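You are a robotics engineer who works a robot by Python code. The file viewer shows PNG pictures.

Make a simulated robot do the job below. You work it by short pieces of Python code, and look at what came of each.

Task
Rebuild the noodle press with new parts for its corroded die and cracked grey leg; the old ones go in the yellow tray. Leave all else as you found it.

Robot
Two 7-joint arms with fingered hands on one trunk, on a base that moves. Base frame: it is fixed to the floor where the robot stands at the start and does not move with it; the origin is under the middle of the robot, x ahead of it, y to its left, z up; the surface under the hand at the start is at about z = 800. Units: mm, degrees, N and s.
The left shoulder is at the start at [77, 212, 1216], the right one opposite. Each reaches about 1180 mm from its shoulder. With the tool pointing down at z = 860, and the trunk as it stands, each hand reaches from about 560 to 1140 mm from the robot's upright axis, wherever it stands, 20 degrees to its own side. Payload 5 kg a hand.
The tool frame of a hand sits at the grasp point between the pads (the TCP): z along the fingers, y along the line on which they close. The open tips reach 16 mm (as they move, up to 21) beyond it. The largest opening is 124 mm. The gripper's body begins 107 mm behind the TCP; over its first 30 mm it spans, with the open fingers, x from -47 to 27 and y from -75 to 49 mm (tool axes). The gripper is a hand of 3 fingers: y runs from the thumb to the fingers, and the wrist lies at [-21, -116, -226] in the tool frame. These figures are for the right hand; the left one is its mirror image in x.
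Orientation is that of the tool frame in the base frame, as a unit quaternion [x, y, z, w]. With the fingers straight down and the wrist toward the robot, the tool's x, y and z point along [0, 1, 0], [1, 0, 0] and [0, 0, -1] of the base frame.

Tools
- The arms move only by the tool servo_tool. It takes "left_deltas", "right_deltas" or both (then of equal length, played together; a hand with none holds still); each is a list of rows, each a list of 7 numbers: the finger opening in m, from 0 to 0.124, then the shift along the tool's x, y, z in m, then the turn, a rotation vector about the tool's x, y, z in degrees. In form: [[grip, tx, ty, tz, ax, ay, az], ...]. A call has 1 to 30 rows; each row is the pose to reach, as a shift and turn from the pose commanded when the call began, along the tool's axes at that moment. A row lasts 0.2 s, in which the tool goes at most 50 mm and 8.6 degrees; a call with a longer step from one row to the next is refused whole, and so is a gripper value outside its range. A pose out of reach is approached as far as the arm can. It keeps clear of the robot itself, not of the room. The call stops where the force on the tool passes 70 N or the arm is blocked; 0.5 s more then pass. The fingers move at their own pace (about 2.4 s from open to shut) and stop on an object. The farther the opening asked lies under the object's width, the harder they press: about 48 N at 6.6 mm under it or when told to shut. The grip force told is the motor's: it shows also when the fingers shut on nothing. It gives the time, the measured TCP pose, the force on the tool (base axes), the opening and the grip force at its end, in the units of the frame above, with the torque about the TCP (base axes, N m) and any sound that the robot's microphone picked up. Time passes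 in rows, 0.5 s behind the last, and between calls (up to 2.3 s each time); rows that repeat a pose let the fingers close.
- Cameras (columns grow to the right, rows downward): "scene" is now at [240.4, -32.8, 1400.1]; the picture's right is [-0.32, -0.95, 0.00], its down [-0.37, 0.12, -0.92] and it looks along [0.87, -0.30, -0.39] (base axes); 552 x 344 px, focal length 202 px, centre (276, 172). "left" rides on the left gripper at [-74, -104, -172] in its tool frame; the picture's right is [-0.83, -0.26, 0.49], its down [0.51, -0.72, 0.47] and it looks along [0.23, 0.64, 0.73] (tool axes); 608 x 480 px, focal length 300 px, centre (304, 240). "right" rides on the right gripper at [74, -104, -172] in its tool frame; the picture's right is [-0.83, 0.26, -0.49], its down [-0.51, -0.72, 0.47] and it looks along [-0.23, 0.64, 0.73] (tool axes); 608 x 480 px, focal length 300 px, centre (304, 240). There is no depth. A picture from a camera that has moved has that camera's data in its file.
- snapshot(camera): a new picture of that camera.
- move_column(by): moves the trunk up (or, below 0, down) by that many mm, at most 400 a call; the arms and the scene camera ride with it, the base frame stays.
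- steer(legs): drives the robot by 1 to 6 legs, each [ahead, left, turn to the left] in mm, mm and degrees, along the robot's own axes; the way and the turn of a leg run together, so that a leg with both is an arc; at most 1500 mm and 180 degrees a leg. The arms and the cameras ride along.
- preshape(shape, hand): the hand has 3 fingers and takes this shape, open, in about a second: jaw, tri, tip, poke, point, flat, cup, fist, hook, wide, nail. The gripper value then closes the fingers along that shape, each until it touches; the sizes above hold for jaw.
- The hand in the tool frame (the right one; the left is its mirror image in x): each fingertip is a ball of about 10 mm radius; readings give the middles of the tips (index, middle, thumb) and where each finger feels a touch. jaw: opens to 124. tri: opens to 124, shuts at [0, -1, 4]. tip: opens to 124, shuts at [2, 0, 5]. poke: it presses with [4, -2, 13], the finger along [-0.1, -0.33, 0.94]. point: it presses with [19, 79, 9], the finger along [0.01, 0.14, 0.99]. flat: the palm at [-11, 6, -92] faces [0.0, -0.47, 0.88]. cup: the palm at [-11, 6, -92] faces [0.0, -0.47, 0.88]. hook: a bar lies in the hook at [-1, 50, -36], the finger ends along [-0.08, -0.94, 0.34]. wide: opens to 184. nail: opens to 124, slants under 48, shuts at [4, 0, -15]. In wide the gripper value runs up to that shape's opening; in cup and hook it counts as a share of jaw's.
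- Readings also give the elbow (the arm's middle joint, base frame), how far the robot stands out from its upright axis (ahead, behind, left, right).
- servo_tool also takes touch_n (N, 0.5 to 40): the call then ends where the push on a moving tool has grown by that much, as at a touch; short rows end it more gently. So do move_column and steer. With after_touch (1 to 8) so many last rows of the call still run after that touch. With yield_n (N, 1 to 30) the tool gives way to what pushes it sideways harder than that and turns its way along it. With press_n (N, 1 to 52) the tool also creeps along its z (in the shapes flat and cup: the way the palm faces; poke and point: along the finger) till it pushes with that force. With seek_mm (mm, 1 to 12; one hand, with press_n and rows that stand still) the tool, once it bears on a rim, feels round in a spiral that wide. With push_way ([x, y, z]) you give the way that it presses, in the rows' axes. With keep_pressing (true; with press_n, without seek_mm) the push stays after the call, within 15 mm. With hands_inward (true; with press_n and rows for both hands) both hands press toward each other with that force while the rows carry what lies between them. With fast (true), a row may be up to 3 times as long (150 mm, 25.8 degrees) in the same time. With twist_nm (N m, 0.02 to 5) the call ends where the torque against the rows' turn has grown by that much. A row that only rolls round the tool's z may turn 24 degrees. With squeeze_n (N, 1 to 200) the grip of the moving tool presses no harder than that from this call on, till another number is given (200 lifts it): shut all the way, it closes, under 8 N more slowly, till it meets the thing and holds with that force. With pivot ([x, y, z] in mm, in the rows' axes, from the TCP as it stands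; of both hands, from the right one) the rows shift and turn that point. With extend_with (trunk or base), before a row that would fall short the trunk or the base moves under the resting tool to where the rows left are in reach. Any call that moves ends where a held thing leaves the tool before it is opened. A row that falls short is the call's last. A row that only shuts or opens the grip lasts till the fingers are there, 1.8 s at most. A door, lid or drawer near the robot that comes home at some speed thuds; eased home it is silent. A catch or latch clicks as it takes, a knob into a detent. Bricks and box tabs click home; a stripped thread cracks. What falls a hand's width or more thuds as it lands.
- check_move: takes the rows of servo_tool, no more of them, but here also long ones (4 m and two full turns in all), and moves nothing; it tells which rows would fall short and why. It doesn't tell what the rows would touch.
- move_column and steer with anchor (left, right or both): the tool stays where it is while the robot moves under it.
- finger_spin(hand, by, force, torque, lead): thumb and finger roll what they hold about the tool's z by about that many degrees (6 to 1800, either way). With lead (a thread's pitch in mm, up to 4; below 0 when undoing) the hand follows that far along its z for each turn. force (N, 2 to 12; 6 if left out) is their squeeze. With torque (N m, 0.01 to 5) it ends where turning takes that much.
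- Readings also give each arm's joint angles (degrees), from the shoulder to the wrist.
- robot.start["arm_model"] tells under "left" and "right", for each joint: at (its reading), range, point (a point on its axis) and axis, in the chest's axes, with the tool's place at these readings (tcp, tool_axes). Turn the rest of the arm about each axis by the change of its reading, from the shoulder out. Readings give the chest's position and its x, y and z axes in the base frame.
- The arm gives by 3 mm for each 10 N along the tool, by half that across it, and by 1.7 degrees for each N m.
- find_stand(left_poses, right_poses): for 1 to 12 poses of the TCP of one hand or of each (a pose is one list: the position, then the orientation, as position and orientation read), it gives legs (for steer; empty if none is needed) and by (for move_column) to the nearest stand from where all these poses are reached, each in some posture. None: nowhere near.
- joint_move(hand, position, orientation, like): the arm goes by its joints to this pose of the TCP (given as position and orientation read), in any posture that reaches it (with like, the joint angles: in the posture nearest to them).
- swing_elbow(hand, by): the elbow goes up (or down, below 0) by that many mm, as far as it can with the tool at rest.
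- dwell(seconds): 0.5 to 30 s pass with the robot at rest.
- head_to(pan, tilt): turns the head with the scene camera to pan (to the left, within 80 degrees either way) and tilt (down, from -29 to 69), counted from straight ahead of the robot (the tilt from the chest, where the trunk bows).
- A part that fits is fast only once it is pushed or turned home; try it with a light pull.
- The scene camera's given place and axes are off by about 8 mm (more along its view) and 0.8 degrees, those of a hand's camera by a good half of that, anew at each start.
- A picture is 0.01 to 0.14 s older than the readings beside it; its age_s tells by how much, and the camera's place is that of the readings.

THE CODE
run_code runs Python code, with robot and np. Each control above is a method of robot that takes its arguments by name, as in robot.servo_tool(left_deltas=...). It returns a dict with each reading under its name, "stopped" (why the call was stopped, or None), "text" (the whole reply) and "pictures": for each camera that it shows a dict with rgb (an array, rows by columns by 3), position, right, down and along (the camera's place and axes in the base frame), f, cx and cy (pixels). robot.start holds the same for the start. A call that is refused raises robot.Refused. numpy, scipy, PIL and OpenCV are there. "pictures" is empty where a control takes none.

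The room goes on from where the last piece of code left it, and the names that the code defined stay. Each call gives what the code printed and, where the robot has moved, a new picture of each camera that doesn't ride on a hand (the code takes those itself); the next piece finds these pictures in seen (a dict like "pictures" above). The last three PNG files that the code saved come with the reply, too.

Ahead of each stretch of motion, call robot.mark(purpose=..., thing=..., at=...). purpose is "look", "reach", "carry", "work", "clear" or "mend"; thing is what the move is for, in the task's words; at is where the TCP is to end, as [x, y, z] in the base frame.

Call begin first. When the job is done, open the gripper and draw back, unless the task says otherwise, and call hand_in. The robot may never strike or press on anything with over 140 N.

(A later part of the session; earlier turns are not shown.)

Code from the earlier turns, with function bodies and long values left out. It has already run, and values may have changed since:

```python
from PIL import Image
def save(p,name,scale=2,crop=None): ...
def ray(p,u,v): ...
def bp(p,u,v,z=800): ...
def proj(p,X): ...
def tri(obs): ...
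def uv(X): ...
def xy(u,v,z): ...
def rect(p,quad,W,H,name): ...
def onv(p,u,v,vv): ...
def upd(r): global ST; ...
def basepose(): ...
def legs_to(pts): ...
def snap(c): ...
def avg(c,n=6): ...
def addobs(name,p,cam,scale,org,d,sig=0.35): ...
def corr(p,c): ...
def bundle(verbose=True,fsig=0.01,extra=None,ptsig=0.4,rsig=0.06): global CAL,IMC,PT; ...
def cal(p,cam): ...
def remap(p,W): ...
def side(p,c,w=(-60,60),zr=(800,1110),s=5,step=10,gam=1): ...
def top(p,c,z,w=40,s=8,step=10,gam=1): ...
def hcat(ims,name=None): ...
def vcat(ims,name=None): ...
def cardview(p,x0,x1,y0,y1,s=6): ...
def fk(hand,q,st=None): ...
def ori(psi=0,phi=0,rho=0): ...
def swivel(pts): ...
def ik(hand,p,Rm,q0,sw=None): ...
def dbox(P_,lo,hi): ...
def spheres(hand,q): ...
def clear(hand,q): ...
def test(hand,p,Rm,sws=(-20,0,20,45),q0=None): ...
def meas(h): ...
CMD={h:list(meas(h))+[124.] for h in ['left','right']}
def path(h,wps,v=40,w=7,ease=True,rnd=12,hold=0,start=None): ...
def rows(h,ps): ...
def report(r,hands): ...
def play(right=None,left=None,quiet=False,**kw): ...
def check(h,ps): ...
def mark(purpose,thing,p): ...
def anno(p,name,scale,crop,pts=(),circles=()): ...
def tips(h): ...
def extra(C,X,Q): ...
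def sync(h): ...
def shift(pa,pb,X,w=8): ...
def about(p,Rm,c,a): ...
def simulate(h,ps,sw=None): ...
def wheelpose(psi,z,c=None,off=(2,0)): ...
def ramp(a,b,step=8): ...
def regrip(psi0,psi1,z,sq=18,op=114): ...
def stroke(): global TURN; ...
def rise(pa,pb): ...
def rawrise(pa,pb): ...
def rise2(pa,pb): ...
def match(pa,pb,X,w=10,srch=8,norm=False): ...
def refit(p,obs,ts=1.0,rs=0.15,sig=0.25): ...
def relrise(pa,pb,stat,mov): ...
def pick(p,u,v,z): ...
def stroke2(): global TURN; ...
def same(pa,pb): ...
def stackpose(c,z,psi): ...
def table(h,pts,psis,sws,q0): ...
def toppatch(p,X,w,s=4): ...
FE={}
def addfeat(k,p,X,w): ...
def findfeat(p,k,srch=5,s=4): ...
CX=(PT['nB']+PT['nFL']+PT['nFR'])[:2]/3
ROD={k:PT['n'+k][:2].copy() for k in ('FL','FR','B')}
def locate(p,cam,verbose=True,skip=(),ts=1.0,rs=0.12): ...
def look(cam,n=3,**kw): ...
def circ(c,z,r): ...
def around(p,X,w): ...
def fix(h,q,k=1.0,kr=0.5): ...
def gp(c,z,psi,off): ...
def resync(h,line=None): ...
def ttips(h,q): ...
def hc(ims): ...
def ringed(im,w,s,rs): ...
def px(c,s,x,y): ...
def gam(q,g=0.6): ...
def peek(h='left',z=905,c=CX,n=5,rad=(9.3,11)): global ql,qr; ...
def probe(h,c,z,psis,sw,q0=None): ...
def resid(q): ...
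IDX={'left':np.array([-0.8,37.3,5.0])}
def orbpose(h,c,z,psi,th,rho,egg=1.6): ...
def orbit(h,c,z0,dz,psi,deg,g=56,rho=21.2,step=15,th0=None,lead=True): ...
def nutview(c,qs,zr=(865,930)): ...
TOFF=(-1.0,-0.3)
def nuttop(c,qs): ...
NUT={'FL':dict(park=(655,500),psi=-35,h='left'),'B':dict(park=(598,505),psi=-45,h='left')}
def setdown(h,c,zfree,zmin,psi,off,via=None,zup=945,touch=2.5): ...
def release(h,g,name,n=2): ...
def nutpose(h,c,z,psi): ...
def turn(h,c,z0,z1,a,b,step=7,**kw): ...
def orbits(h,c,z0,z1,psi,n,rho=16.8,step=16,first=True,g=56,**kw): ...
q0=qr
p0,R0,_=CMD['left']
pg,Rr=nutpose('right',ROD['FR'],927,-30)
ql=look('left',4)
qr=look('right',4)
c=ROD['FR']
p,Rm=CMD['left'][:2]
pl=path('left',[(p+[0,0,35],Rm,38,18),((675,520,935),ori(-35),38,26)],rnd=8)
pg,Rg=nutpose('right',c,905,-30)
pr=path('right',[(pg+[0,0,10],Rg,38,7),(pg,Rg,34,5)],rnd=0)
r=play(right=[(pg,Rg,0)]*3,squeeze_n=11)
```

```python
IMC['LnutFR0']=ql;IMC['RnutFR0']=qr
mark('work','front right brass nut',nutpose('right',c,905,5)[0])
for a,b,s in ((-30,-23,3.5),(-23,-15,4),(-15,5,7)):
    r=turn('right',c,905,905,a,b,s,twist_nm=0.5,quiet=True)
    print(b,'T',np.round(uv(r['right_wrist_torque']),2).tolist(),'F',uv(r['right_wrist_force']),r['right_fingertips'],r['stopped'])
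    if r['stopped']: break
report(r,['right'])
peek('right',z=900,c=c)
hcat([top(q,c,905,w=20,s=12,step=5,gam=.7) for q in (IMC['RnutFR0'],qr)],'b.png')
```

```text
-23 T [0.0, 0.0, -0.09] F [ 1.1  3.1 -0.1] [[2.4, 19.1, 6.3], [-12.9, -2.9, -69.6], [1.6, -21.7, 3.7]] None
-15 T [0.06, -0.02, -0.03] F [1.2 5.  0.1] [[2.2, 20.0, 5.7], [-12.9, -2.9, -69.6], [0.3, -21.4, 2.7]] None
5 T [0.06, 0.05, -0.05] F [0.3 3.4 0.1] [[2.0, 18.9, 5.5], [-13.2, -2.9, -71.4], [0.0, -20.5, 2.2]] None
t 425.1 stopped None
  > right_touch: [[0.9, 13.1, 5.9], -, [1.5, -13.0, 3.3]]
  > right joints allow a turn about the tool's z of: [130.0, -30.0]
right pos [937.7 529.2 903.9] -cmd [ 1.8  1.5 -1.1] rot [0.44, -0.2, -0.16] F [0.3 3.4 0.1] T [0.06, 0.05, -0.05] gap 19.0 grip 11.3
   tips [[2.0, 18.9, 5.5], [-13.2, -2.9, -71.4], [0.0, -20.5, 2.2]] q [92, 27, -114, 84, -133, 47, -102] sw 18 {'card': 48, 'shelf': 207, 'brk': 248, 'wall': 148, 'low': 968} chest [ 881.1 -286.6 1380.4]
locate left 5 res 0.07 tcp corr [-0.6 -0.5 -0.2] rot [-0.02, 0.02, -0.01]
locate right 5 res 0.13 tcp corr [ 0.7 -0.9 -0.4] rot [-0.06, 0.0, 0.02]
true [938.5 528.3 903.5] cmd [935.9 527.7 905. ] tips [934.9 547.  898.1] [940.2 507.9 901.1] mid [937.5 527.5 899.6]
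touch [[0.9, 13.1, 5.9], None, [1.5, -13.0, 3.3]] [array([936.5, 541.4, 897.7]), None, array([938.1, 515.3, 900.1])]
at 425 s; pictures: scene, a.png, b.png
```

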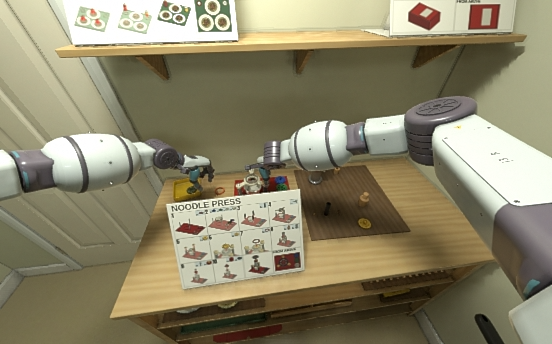

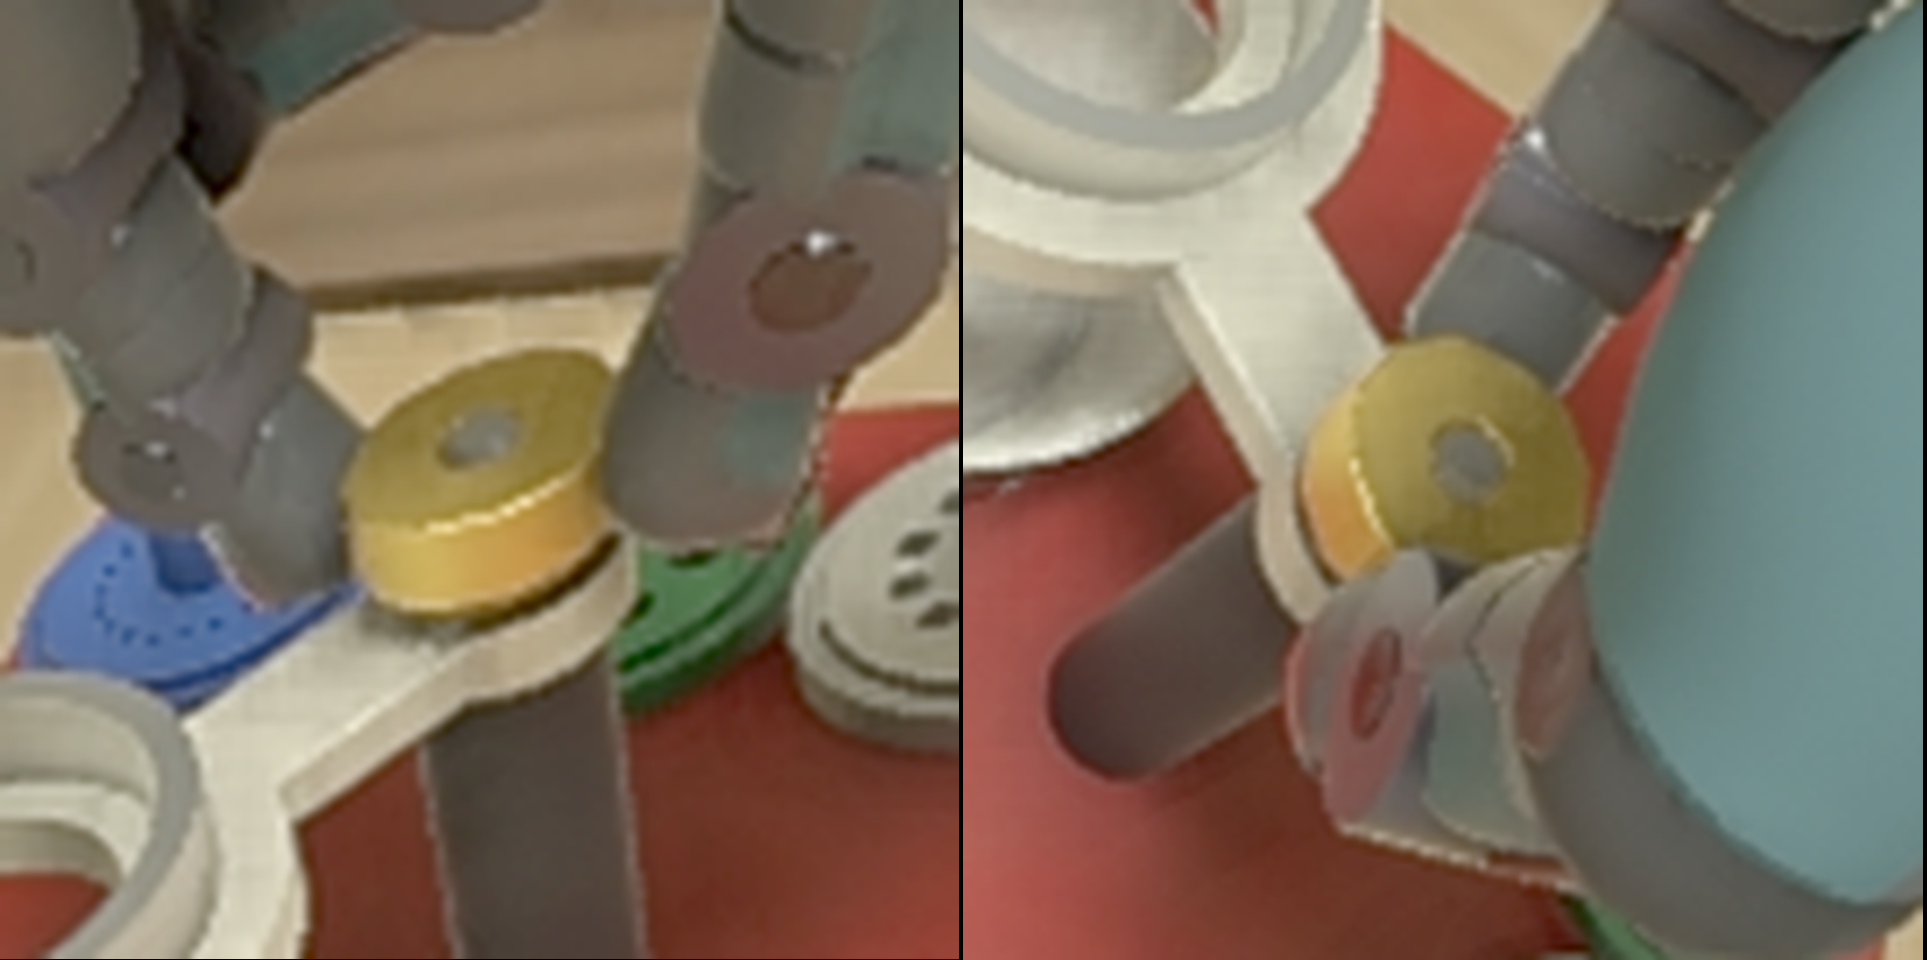

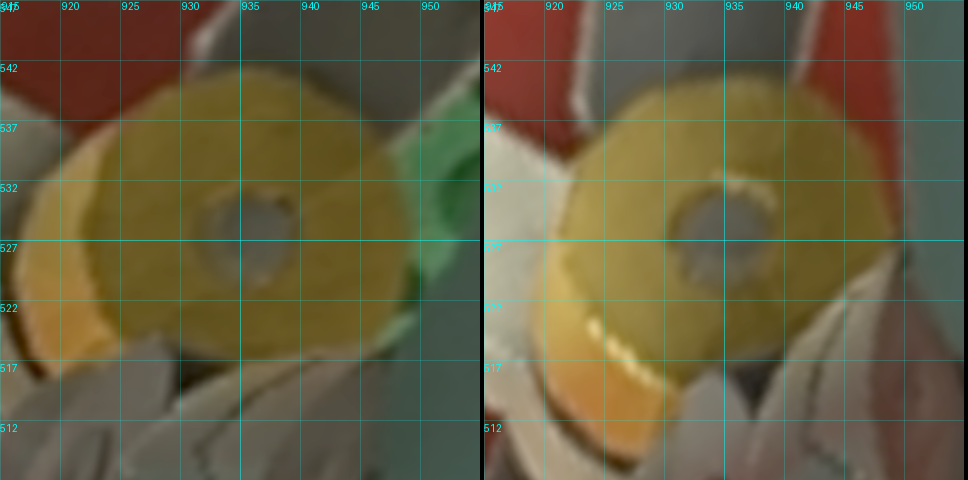

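```python
IDX['right']=np.array([0,37.4,4.9])
fix('right',qr,k=0.7)
p,Rm=CMD['right'][:2];p1,R1=orbpose('right',c,903.6,5,95,24)
mark('work','front right brass nut',p1)
r=play(right=[(p,Rm,30),((p+p1)/2,R1,44),(p1,R1,56),(p1,R1,56)],squeeze_n=15,quiet=True)
qr=look('right',4);print(qr['true'],CMD['right'][0],ttips('right',qr)[0])
CMD['right'][0]=CMD['right'][0]+0.6*(qr['true']-CMD['right'][0])
r=orbits('right',c,903.2,905,5,3,rho=16.4)
peek('right',z=900,c=c);nutview(c,[IMC['LnutFR0'],ql],zr=(875,930))
```

```text
locate right 4 res 0.13 tcp corr [ 0.1 -1.4 -0.5] rot [-0.05, -0.05, -0.02]
[936.5 509.7 908.2] [936.1 514.  908.5] [933.2 549.6 902.8]
t 442.7 stopped None
  > right_touch: [[0.1, 31.4, 4.4], -, -]
  > right joints allow a turn about the tool's z of: [150.0, -30.0]
right pos [936.4 509.3 911.5] -cmd [-0.4  2.9  1.6] rot [-0.19, 0.17, -0.27] F [ 2.   3.9 -0.1] T [0.0, -0.02, -0.08] gap 56.4 grip 0.0
   tips [[0.3, 39.1, 4.7], [-11.5, -5.6, -56.9], [0.3, -38.9, 3.8]] q [93, 29, -114, 88, -134, 49, -101] sw 18 {'card': 39, 'shelf': 208, 'brk': 250, 'wall': 165, 'low': 975} chest [ 881.6 -284.3 1380.7]
locate left 5 res 0.07 tcp corr [ 1.1 -1.5 -0.4] rot [0.03, 0.17, 0.04]
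locate right 4 res 0.13 tcp corr [ 0.1 -1.8 -0.7] rot [-0.05, -0.07, -0.04]
true [936.6 507.5 910.8] cmd [936.8 506.4 909.9] tips [933.  546.4 905.9] [939.4 468.7 907.1] mid [936.2 507.6 906.5]
touch [[0.1, 31.4, 4.4], None, None] [array([933.9, 538.8, 906.3]), None, None]
at 443 s; pictures: scene, a.png, b.png
```

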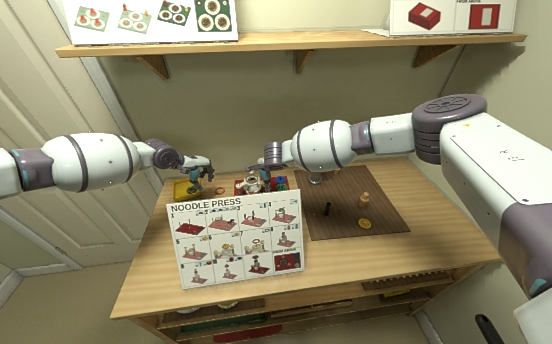

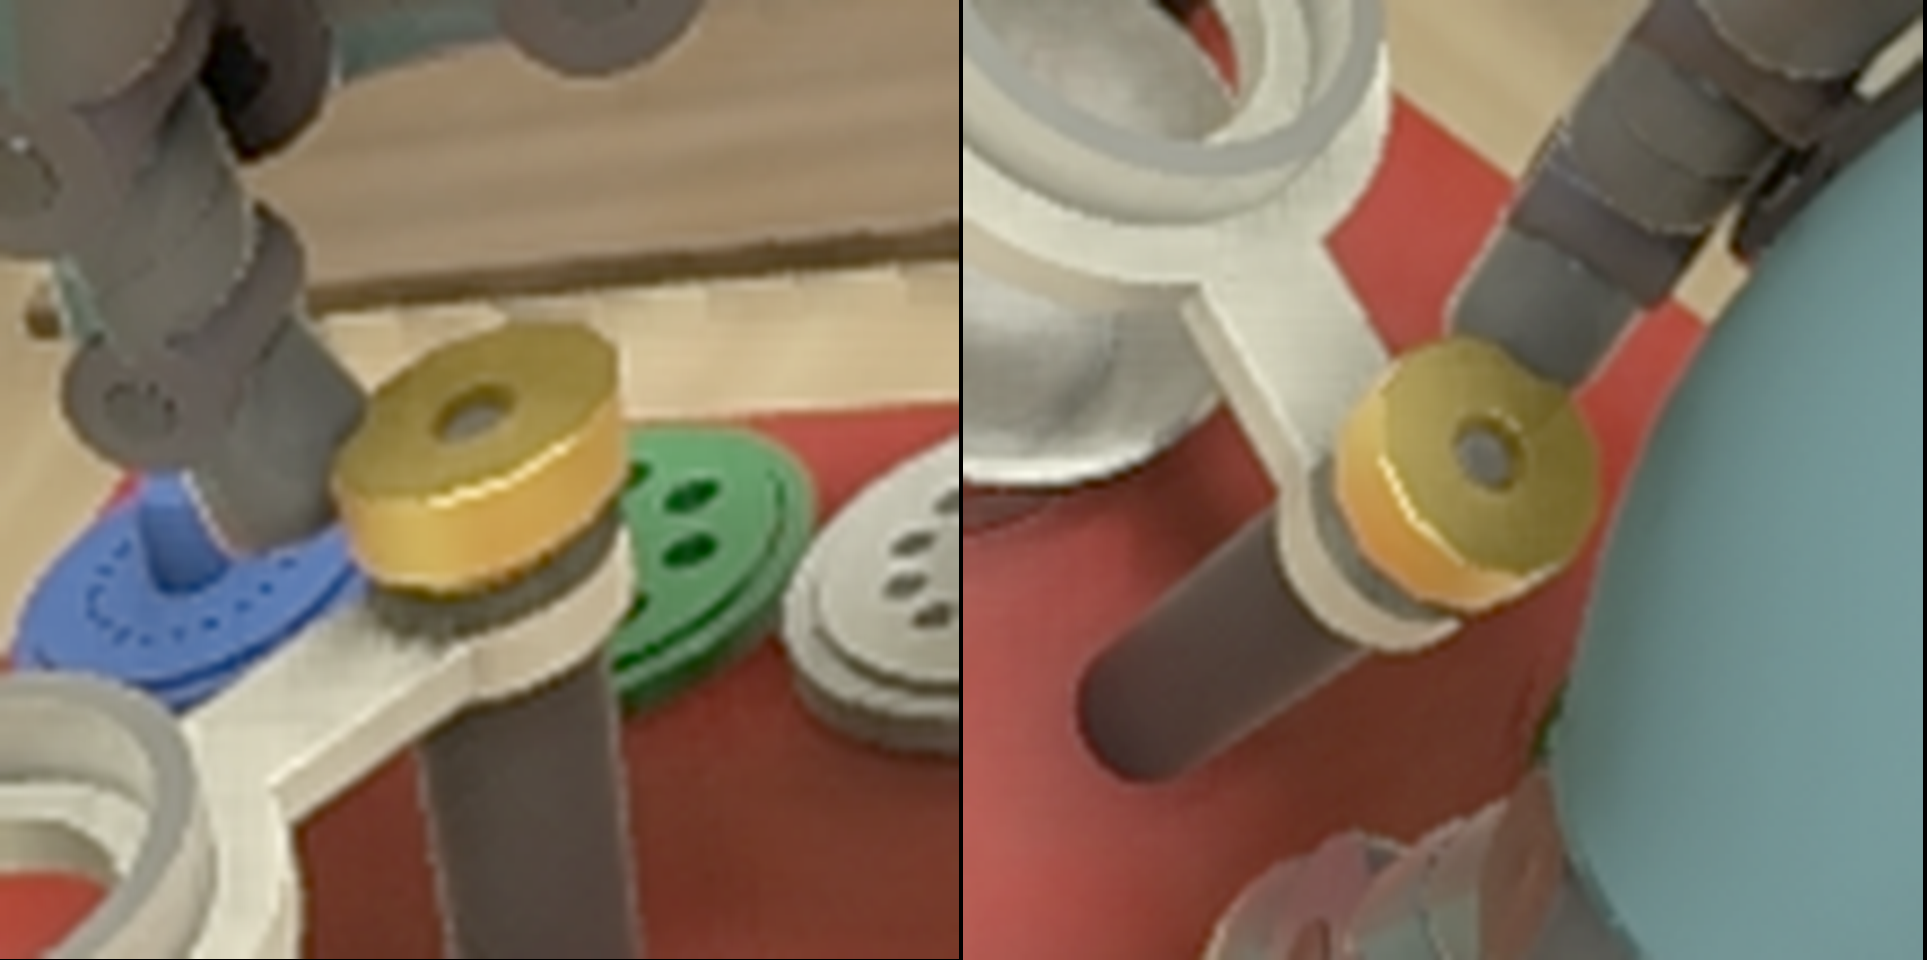

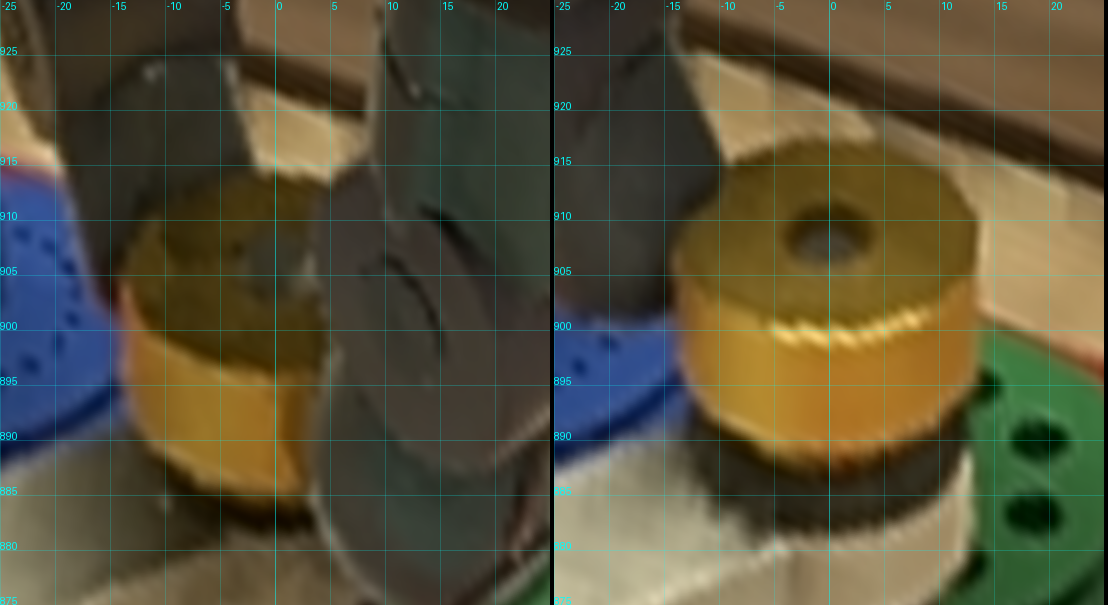

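```python
r=orbits('right',c,904.2,905.4,5,2,rho=16.6,first=False,quiet=True)
qr=look('right',3);CMD['right'][0]=CMD['right'][0]+0.3*(qr['true']-CMD['right'][0])
pg,Rg=nutpose('right',c,909.6,5)
mark('reach','front right brass nut',pg)
r=play(right=path('right',[(pg,Rg,36,7)])+[(pg,Rg,0)]*3,squeeze_n=7,quiet=True)
peek('right',z=903,c=c);IMC['RnutFRheld']=qr;q0=ql
p,Rm=CMD['right'][:2]
mark('carry','front right brass nut',p+[0,0,16])
r=play(right=path('right',[(p+[0,0,5],Rm,0,1.7),(p+[0,0,16],Rm,0,4)],rnd=0),touch_n=3.5)
if r['stopped']: resync('right')
peek('right',z=910,c=c);nutview(c,[IMC['LnutFR0'],q0,ql],zr=(875,945))
probe('right',(1135,460),815,(-10,5,15),15)
```

```text
locate right 4 res 0.14 tcp corr [ 0.5 -1.4 -1.1] rot [-0.02, -0.07, -0.1]
locate left 5 res 0.08 tcp corr [ 1.2 -1.5 -0.4] rot [0.03, 0.16, 0.05]
locate right 5 res 0.14 tcp corr [ 0.5 -0.9  0.3] rot [-0.04, -0.01, -0.05]
true [935.9 526.9 909.6] cmd [935.9 527.7 909.6] tips [932.  545.8 904.5] [938.  504.8 906. ] mid [935.  525.3 905.2]
touch [[0.4, 13.0, 4.8], None, [2.1, -14.2, 3.9]] [array([934.3, 539.8, 904.8]), None, array([935. , 512.6, 905.7])]
t 458.4 stopped None
  > right_touch: [[0.8, 12.6, 5.0], -, [2.5, -13.2, 2.9]]
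  > right joints allow a turn about the tool's z of: [130.0, -30.0]
right pos [933.7 529.1 927. ] -cmd [-2.2  1.5  1.4] rot [-0.04, 0.11, 0.06] F [-0.1 -0.8 -0.6] T [-0.02, -0.01, -0.06] gap 23.9 grip 6.7
   tips [[2.0, 21.2, 4.8], [-12.4, -2.8, -71.3], [-0.2, -22.2, 3.6]] q [95, 28, -114, 85, -130, 48, -104] sw 18 {'card': 64, 'shelf': 190, 'brk': 232, 'wall': 144, 'low': 990} chest [ 881.  -284.5 1378.8]
locate left 5 res 0.07 tcp corr [ 1.1 -1.6 -0.4] rot [0.03, 0.17, 0.04]
locate right 5 res 0.15 tcp corr [ 0.3  0.2 -0.4] rot [0.03, -0.02, -0.08]
true [934.  529.4 926.6] cmd [935.9 527.7 925.6] tips [930.1 550.3 921.8] [936.1 507.3 923. ] mid [933.1 528.8 922.4]
touch [[0.8, 12.6, 5.0], None, [2.5, -13.2, 2.9]] [array([932. , 541.9, 921.6]), None, array([932.6, 516. , 923.7])]
right [1135  460] 815 -10 err 0.0 [81, 46, -109, 91, -147, 50, -93] {'card': 50, 'shelf': 321, 'brk': 376, 'wall': 215, 'low': 879}
right [1135  460] 815 5 err 0.0 [80, 48, -107, 90, -144, 39, -110] {'card': 65, 'shelf': 324, 'brk': 377, 'wall': 214, 'low': 879}
right [1135  460] 815 15 err 0.0 [80, 49, -106, 89, -137, 32, -125] {'card': 68, 'shelf': 323, 'brk': 378, 'wall': 213, 'low': 879}
at 458 s; pictures: scene, a.png, b.png
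```

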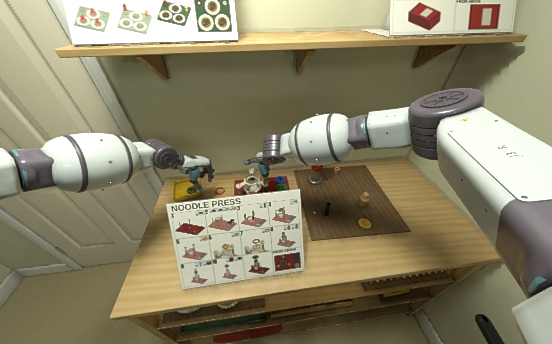

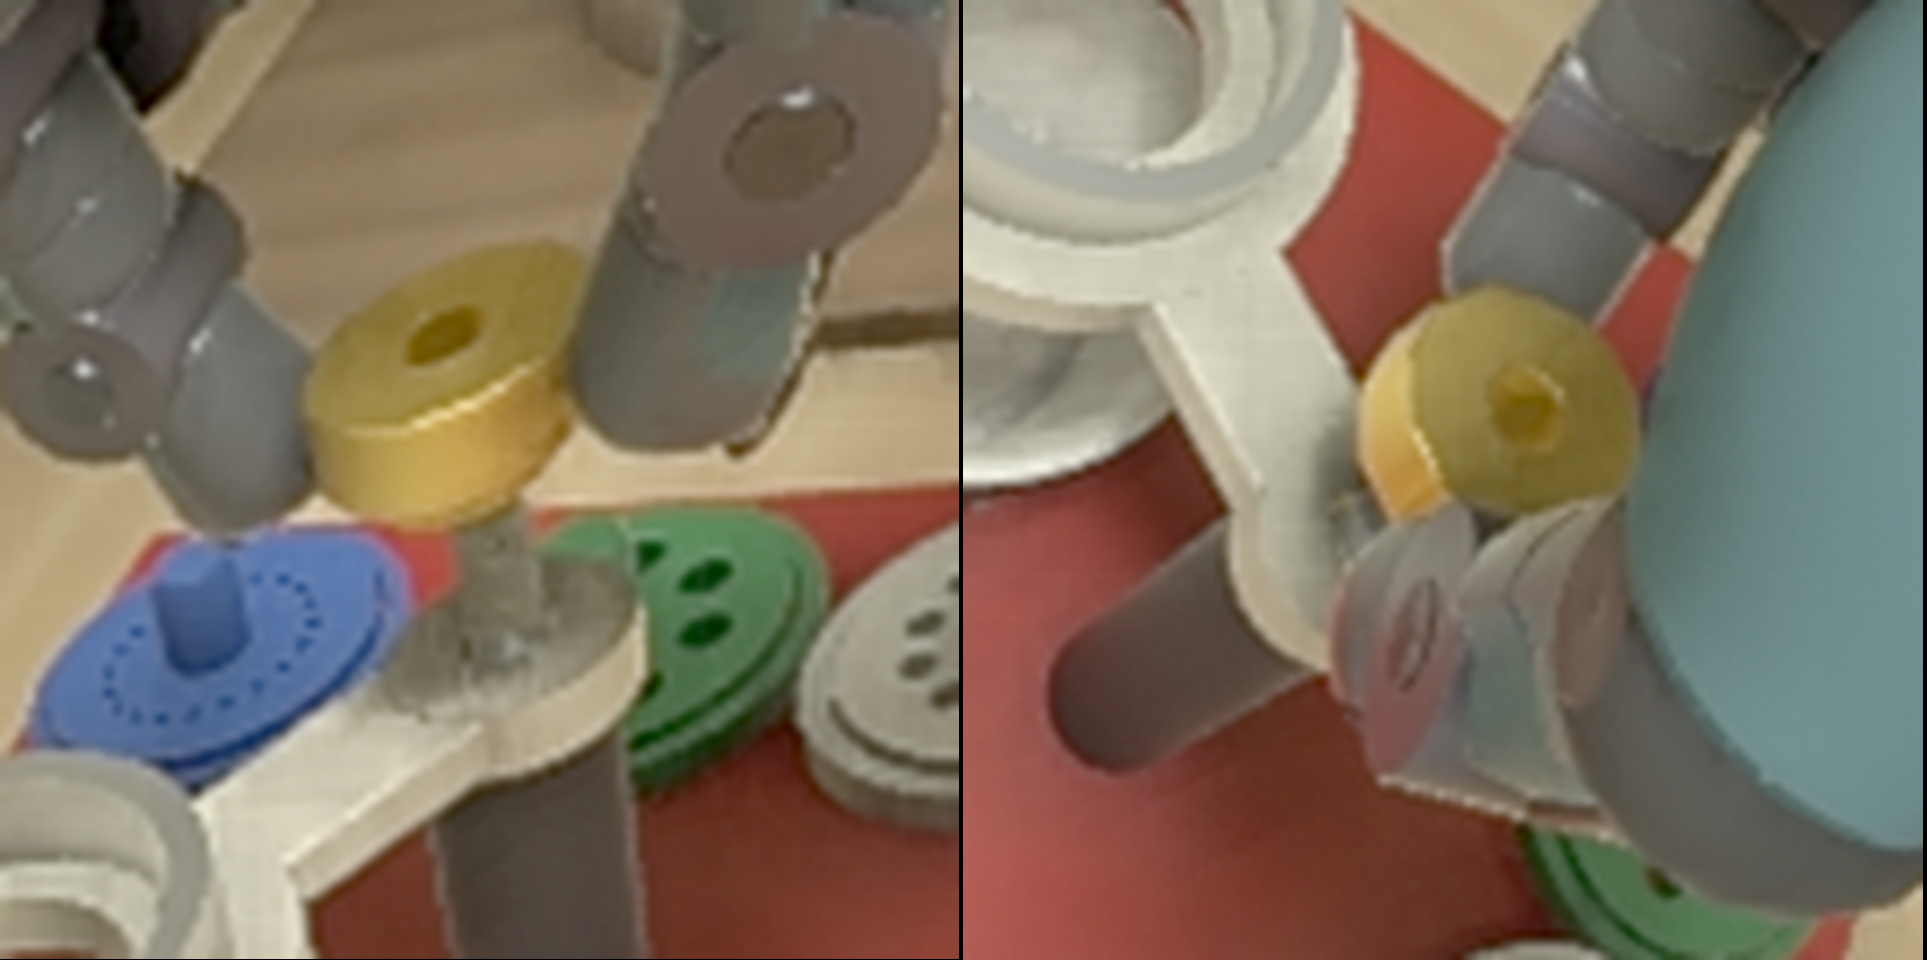

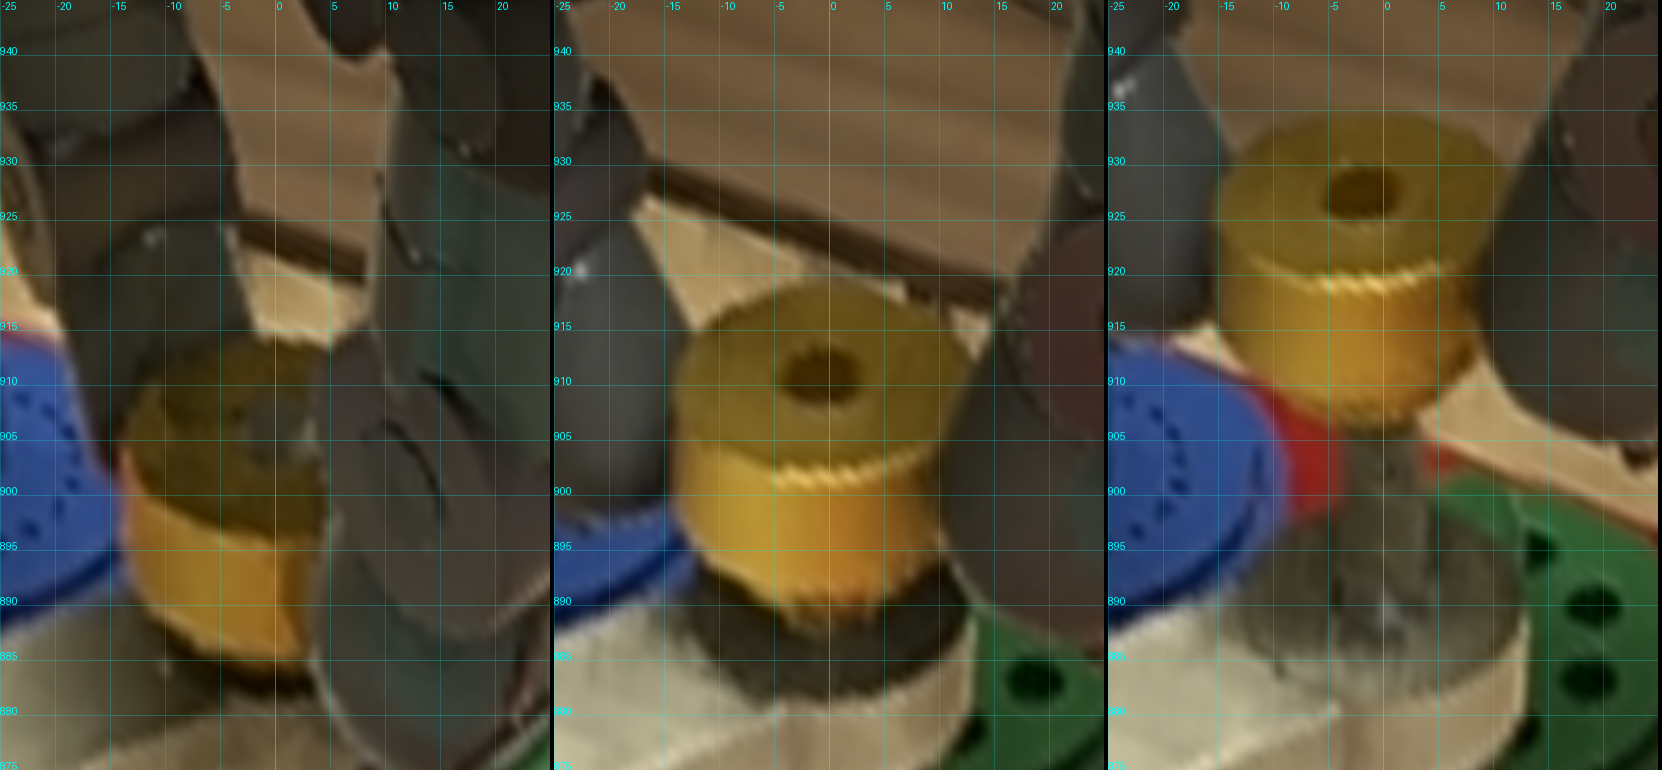

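```python
NUT['FR']=dict(park=(1137,462),psi=5,h='right');IMC['RnutFRlift']=qr
mark('carry','front right brass nut',(1137,462,825))
r=setdown('right',NUT['FR']['park'],837,820,5,(1.0,-0.3),zup=950)
qr=look('right',4);ql=look('left',4)
hcat([anno(gam(qr),None,6,around(qr,(1137,462,818),80)),Image.fromarray(qr['rgb']).resize((912,720))],'a.png')
Image.fromarray(ql['rgb']).resize((1216,960),Image.LANCZOS).save('b.png');IMC['Lbare']=ql
```

```text
right n 13 worst {'card': 36, 'shelf': 198, 'brk': 237, 'wall': 146, 'low': 901} ikerr 0.0 qend [  76.   50.  -98.   92. -142.   43. -117.]
t 461.5 stopped None
  > right_touch: [[0.6, 13.4, 4.6], -, [1.5, -14.5, 4.2]]
  > right joints allow a turn about the tool's z of: [330.0, -20.0]
right pos [1136.4  462.6  837.5] -cmd [-1.6  0.3  0.5] rot [-0.15, 0.07, 0.06] F [-0.6  0.  -0.8] T [0.02, 0.02, -0.02] gap 23.7 grip 7.5
   tips [[2.8, 20.3, 5.5], [-12.4, -2.8, -71.3], [1.4, -21.5, 2.4]] q [89, 47, -118, 91, -142, 36, -105] sw 22 {'card': 58, 'shelf': 293, 'brk': 357, 'wall': 210, 'low': 900} chest [ 881.  -284.7 1379. ]
t 463.7 stopped stopped in row 9 (right hand): the force on the tool changed by as much as was asked; the commanded pose now lies on the row's line, as far along as the tool got
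  > right_touch: [[1.4, 13.8, 6.0], -, [2.2, -14.2, 2.7]]
  > right joints allow a turn about the tool's z of: [330.0, -20.0]
  > stopped in row 9 (right hand): the force on the tool changed by as much as was asked; the commanded pose now lies on the row's line, as far along as the tool got
right pos [1136.7  462.6  824.6] -cmd [-1.3  0.2  4.6] rot [-0.04, 0.11, 0.06] F [0.3 0.6 1.1] T [-0.02, -0.02, 0.04] gap 24.3 grip 6.5
   tips [[2.8, 20.3, 5.5], [-12.4, -2.8, -71.3], [0.0, -22.4, 2.9]] q [88, 46, -117, 90, -143, 36, -104] sw 22 {'card': 64, 'shelf': 301, 'brk': 367, 'wall': 210, 'low': 887} chest [ 881.  -284.7 1378.9]
locate right 7 res 0.19 tcp corr [ 0.2 -0.3  0.2] rot [0.0, 0.02, 0.01]
locate left 5 res 0.10 tcp corr [ 1.1 -1.5 -0.4] rot [0.02, 0.16, 0.03]
at 464 s; pictures: scene, a.png, b.png
```

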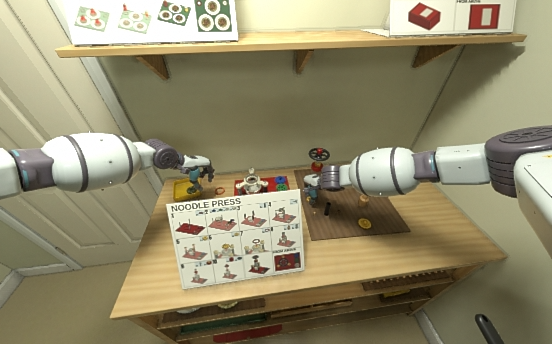

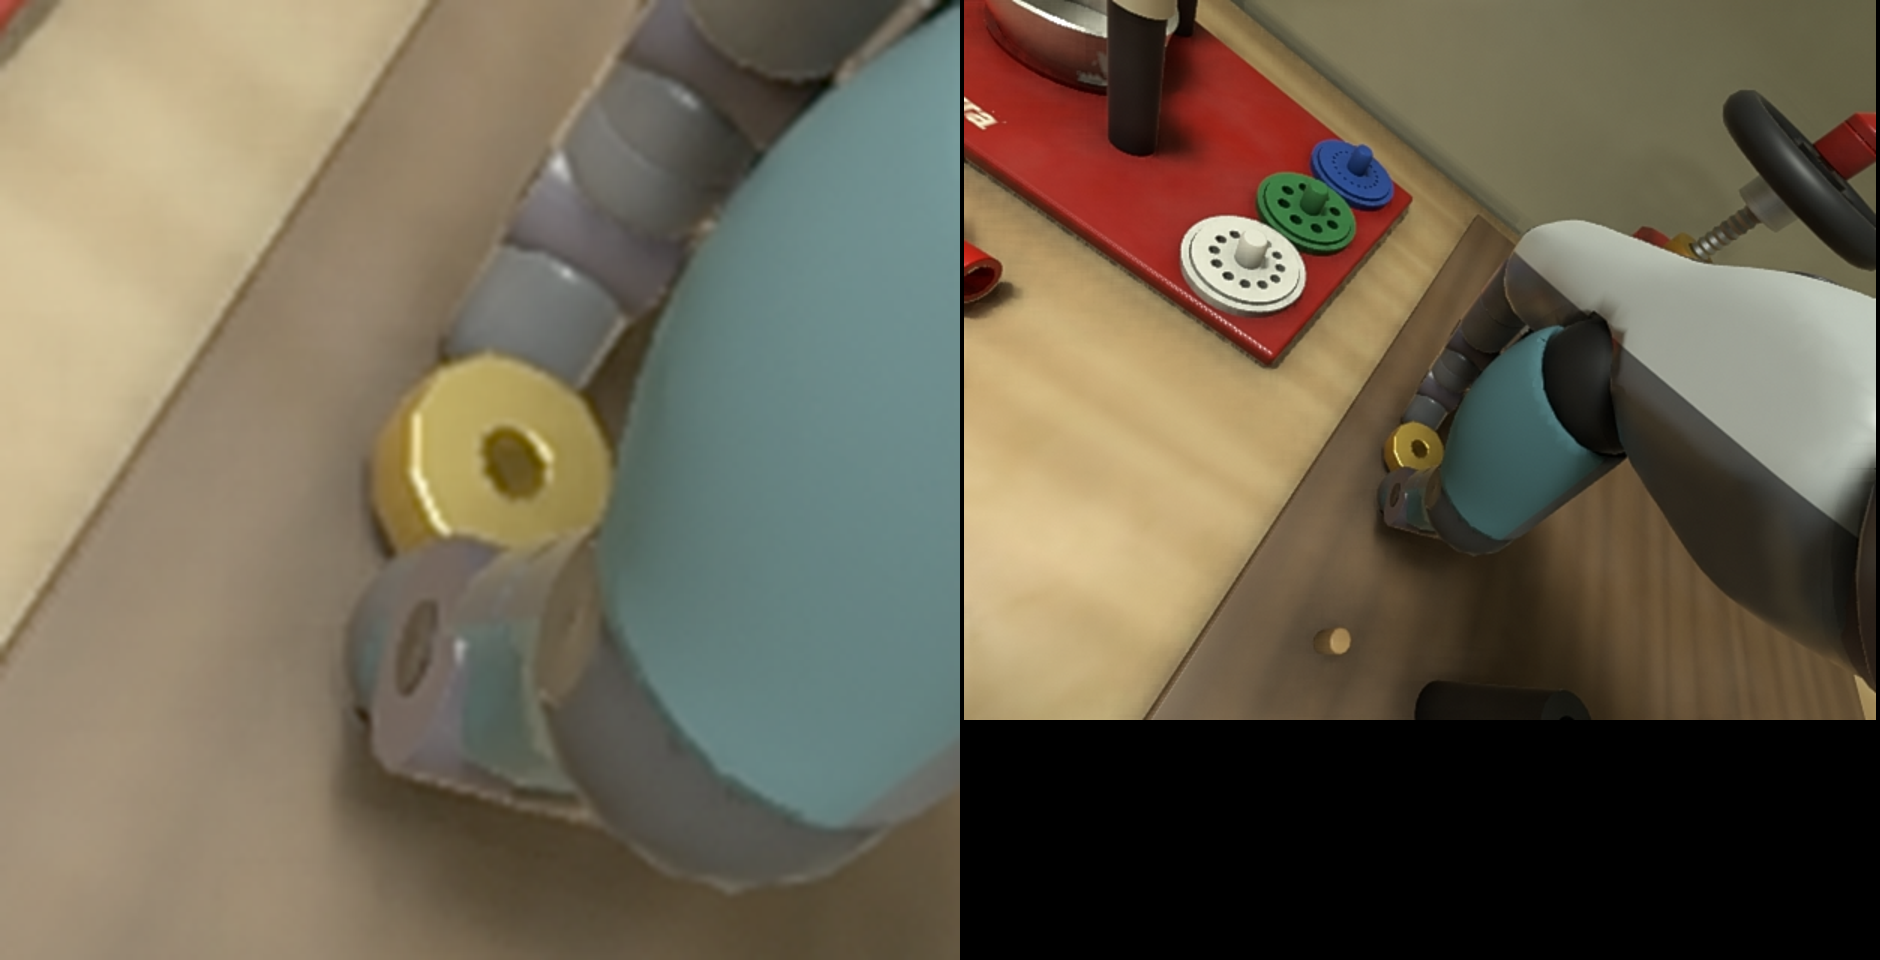

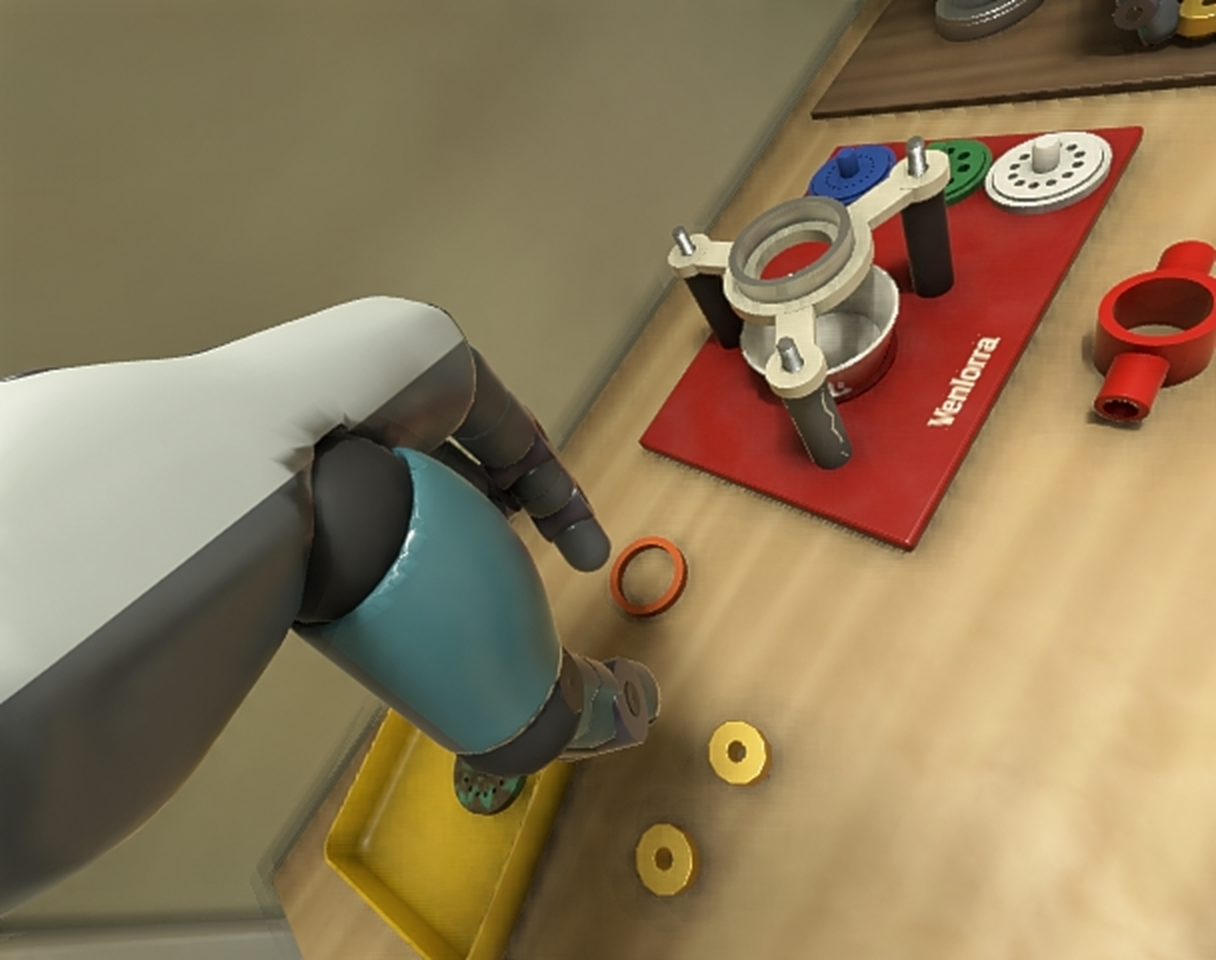

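```python
IMC['Rnutpark']=qr
for sw in (5,20,35):
    print('sw',sw);probe('left',(1191.5,376.3),872,(-10,-25,-40,-55,-70),sw)
probe('right',CX,890,(28.6,-31.4),20)
probe('right',ROD['FL'],872,(-20,0,15,28),20)
probe('left',ROD['FL'],872,(-10,-35,-55),20)
```

```text
sw 5
left [1192.  376.] 872 -10 err 0.0 [83, -5, -108, 76, 40, -66, 90] {'card': 17, 'shelf': 278, 'brk': 355, 'wall': 297, 'low': 936}
left [1192.  376.] 872 -25 err 0.0 [83, -2, -107, 78, 41, -56, 76] {'card': 10, 'shelf': 275, 'brk': 348, 'wall': 297, 'low': 936}
left [1192.  376.] 872 -40 err 0.0 [83, 1, -107, 77, 47, -46, 58] {'card': 4, 'shelf': 273, 'brk': 339, 'wall': 298, 'low': 936}
left [1192.  376.] 872 -55 err 0.0 [83, 2, -106, 75, 59, -38, 35] {'card': 2, 'shelf': 270, 'brk': 334, 'wall': 300, 'low': 936}
left [1192.  376.] 872 -70 err 0.0 [83, 1, -105, 70, 79, -34, 4] {'card': 5, 'shelf': 260, 'brk': 331, 'wall': 291, 'low': 936}
sw 20
left [1192.  376.] 872 -10 err 0.0 [91, -8, -119, 76, 48, -59, 98] {'card': 31, 'shelf': 238, 'brk': 332, 'wall': 297, 'low': 936}
left [1192.  376.] 872 -25 err 0.0 [91, -5, -119, 78, 47, -49, 85] {'card': 25, 'shelf': 233, 'brk': 323, 'wall': 297, 'low': 936}
left [1192.  376.] 872 -40 err 0.0 [91, -3, -119, 77, 51, -39, 68] {'card': 13, 'shelf': 230, 'brk': 311, 'wall': 298, 'low': 936}
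left [1192.  376.] 872 -55 err 0.0 [91, -2, -118, 75, 64, -29, 43] {'card': -1, 'shelf': 228, 'brk': 305, 'wall': 300, 'low': 936}
left [1192.  376.] 872 -70 err 0.0 [91, -2, -118, 70, 89, -25, 6] {'card': 9, 'shelf': 229, 'brk': 304, 'wall': 291, 'low': 936}
sw 35
left [1192.  376.] 872 -10 err 0.0 [99, -13, -130, 76, 55, -51, 105] {'card': 47, 'shelf': 220, 'brk': 313, 'wall': 297, 'low': 936}
left [1192.  376.] 872 -25 err 0.0 [99, -10, -130, 78, 52, -41, 94] {'card': 35, 'shelf': 213, 'brk': 312, 'wall': 297, 'low': 936}
left [1192.  376.] 872 -40 err 0.0 [99, -8, -130, 77, 54, -31, 78] {'card': 8, 'shelf': 208, 'brk': 310, 'wall': 298, 'low': 936}
left [1192.  376.] 872 -55 err 0.0 [98, -7, -130, 75, 67, -21, 52] {'card': -5, 'shelf': 206, 'brk': 303, 'wall': 300, 'low': 936}
left [1192.  376.] 872 -70 err 0.0 [98, -6, -130, 70, 104, -16, 3] {'card': 11, 'shelf': 206, 'brk': 298, 'wall': 291, 'low': 936}
right [875. 564.] 890 28.6 err 0.0 [91, 20, -115, 70, -112, 30, -140] {'card': 69, 'shelf': 192, 'brk': 228, 'wall': 110, 'low': 954}
right [875. 564.] 890 -31.4 err 0.0 [91, 10, -116, 67, -125, 68, -74] {'card': 64, 'shelf': 194, 'brk': 247, 'wall': 115, 'low': 954}
right [814. 530.] 872 -20 err 0.0 [91, 8, -117, 71, -129, 64, -77] {'card': 39, 'shelf': 215, 'brk': 274, 'wall': 146, 'low': 936}
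right [814. 530.] 872 0 err 0.0 [91, 12, -117, 74, -132, 51, -92] {'card': 39, 'shelf': 215, 'brk': 264, 'wall': 144, 'low': 936}
right [814. 530.] 872 15 err 0.0 [91, 15, -116, 74, -129, 41, -108] {'card': 41, 'shelf': 214, 'brk': 258, 'wall': 143, 'low': 936}
right [814. 530.] 872 28 err 0.0 [91, 16, -116, 73, -121, 33, -127] {'card': 45, 'shelf': 211, 'brk': 253, 'wall': 143, 'low': 936}
left [814. 530.] 872 -10 err 0.0 [91, 27, -116, 81, 48, -40, 72] {'card': 36, 'shelf': 222, 'brk': 263, 'wall': 143, 'low': 936}
left [814. 530.] 872 -35 err 0.0 [91, 29, -115, 76, 72, -26, 27] {'card': 42, 'shelf': 217, 'brk': 254, 'wall': 144, 'low': 936}
left [814. 530.] 872 -55 err 0.0 [90, 28, -114, 69, 111, -27, -27] {'card': 54, 'shelf': 209, 'brk': 244, 'wall': 146, 'low': 936}
at 464 s; pictures: none, as the robot has not moved
```

```python
LS=(806,628)
probe('right',LS,877,(-15,0,15,25),15)
probe('left',LS,877,(-20,-35,-50),15)
probe('right',(1191.5,376.3),873,(-10,5,15),20)
hcat([top(ql,(830,600),812.5,w=80,s=6,step=20),top(qr,(1180,400),808,w=80,s=6,step=20)],'a.png')
```

```text
right [806 628] 877 -15 err 0.0 [86, 1, -110, 47, -124, 55, -98] {'card': 61, 'shelf': 203, 'brk': 273, 'wall': 48, 'low': 941}
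right [806 628] 877 0 err 0.0 [86, 5, -110, 50, -122, 46, -112] {'card': 63, 'shelf': 202, 'brk': 260, 'wall': 46, 'low': 941}
right [806 628] 877 15 err 0.0 [86, 7, -110, 50, -114, 37, -132] {'card': 65, 'shelf': 200, 'brk': 251, 'wall': 45, 'low': 941}
right [806 628] 877 25 err 0.0 [86, 7, -109, 48, -103, 33, -151] {'card': 68, 'shelf': 199, 'brk': 245, 'wall': 45, 'low': 941}
left [806 628] 877 -20 err 0.0 [86, 21, -108, 57, 73, -32, 31] {'card': 63, 'shelf': 201, 'brk': 234, 'wall': 45, 'low': 941}
left [806 628] 877 -35 err 0.0 [86, 20, -107, 52, 97, -30, -4] {'card': 67, 'shelf': 199, 'brk': 229, 'wall': 46, 'low': 941}
left [806 628] 877 -50 err 0.0 [85, 18, -107, 44, 121, -35, -40] {'card': 73, 'shelf': 196, 'brk': 223, 'wall': 48, 'low': 941}
right [1192.  376.] 873 -10 err 0.0 [91, 58, -118, 108, -149, 51, -89] {'card': 41, 'shelf': 334, 'brk': 381, 'wall': 299, 'low': 937}
right [1192.  376.] 873 5 err 0.0 [91, 60, -117, 106, -146, 40, -106] {'card': 69, 'shelf': 336, 'brk': 385, 'wall': 297, 'low': 937}
right [1192.  376.] 873 15 err 0.0 [90, 61, -117, 105, -140, 33, -121] {'card': 90, 'shelf': 334, 'brk': 388, 'wall': 297, 'low': 937}
at 464 s; pictures: a.png
```

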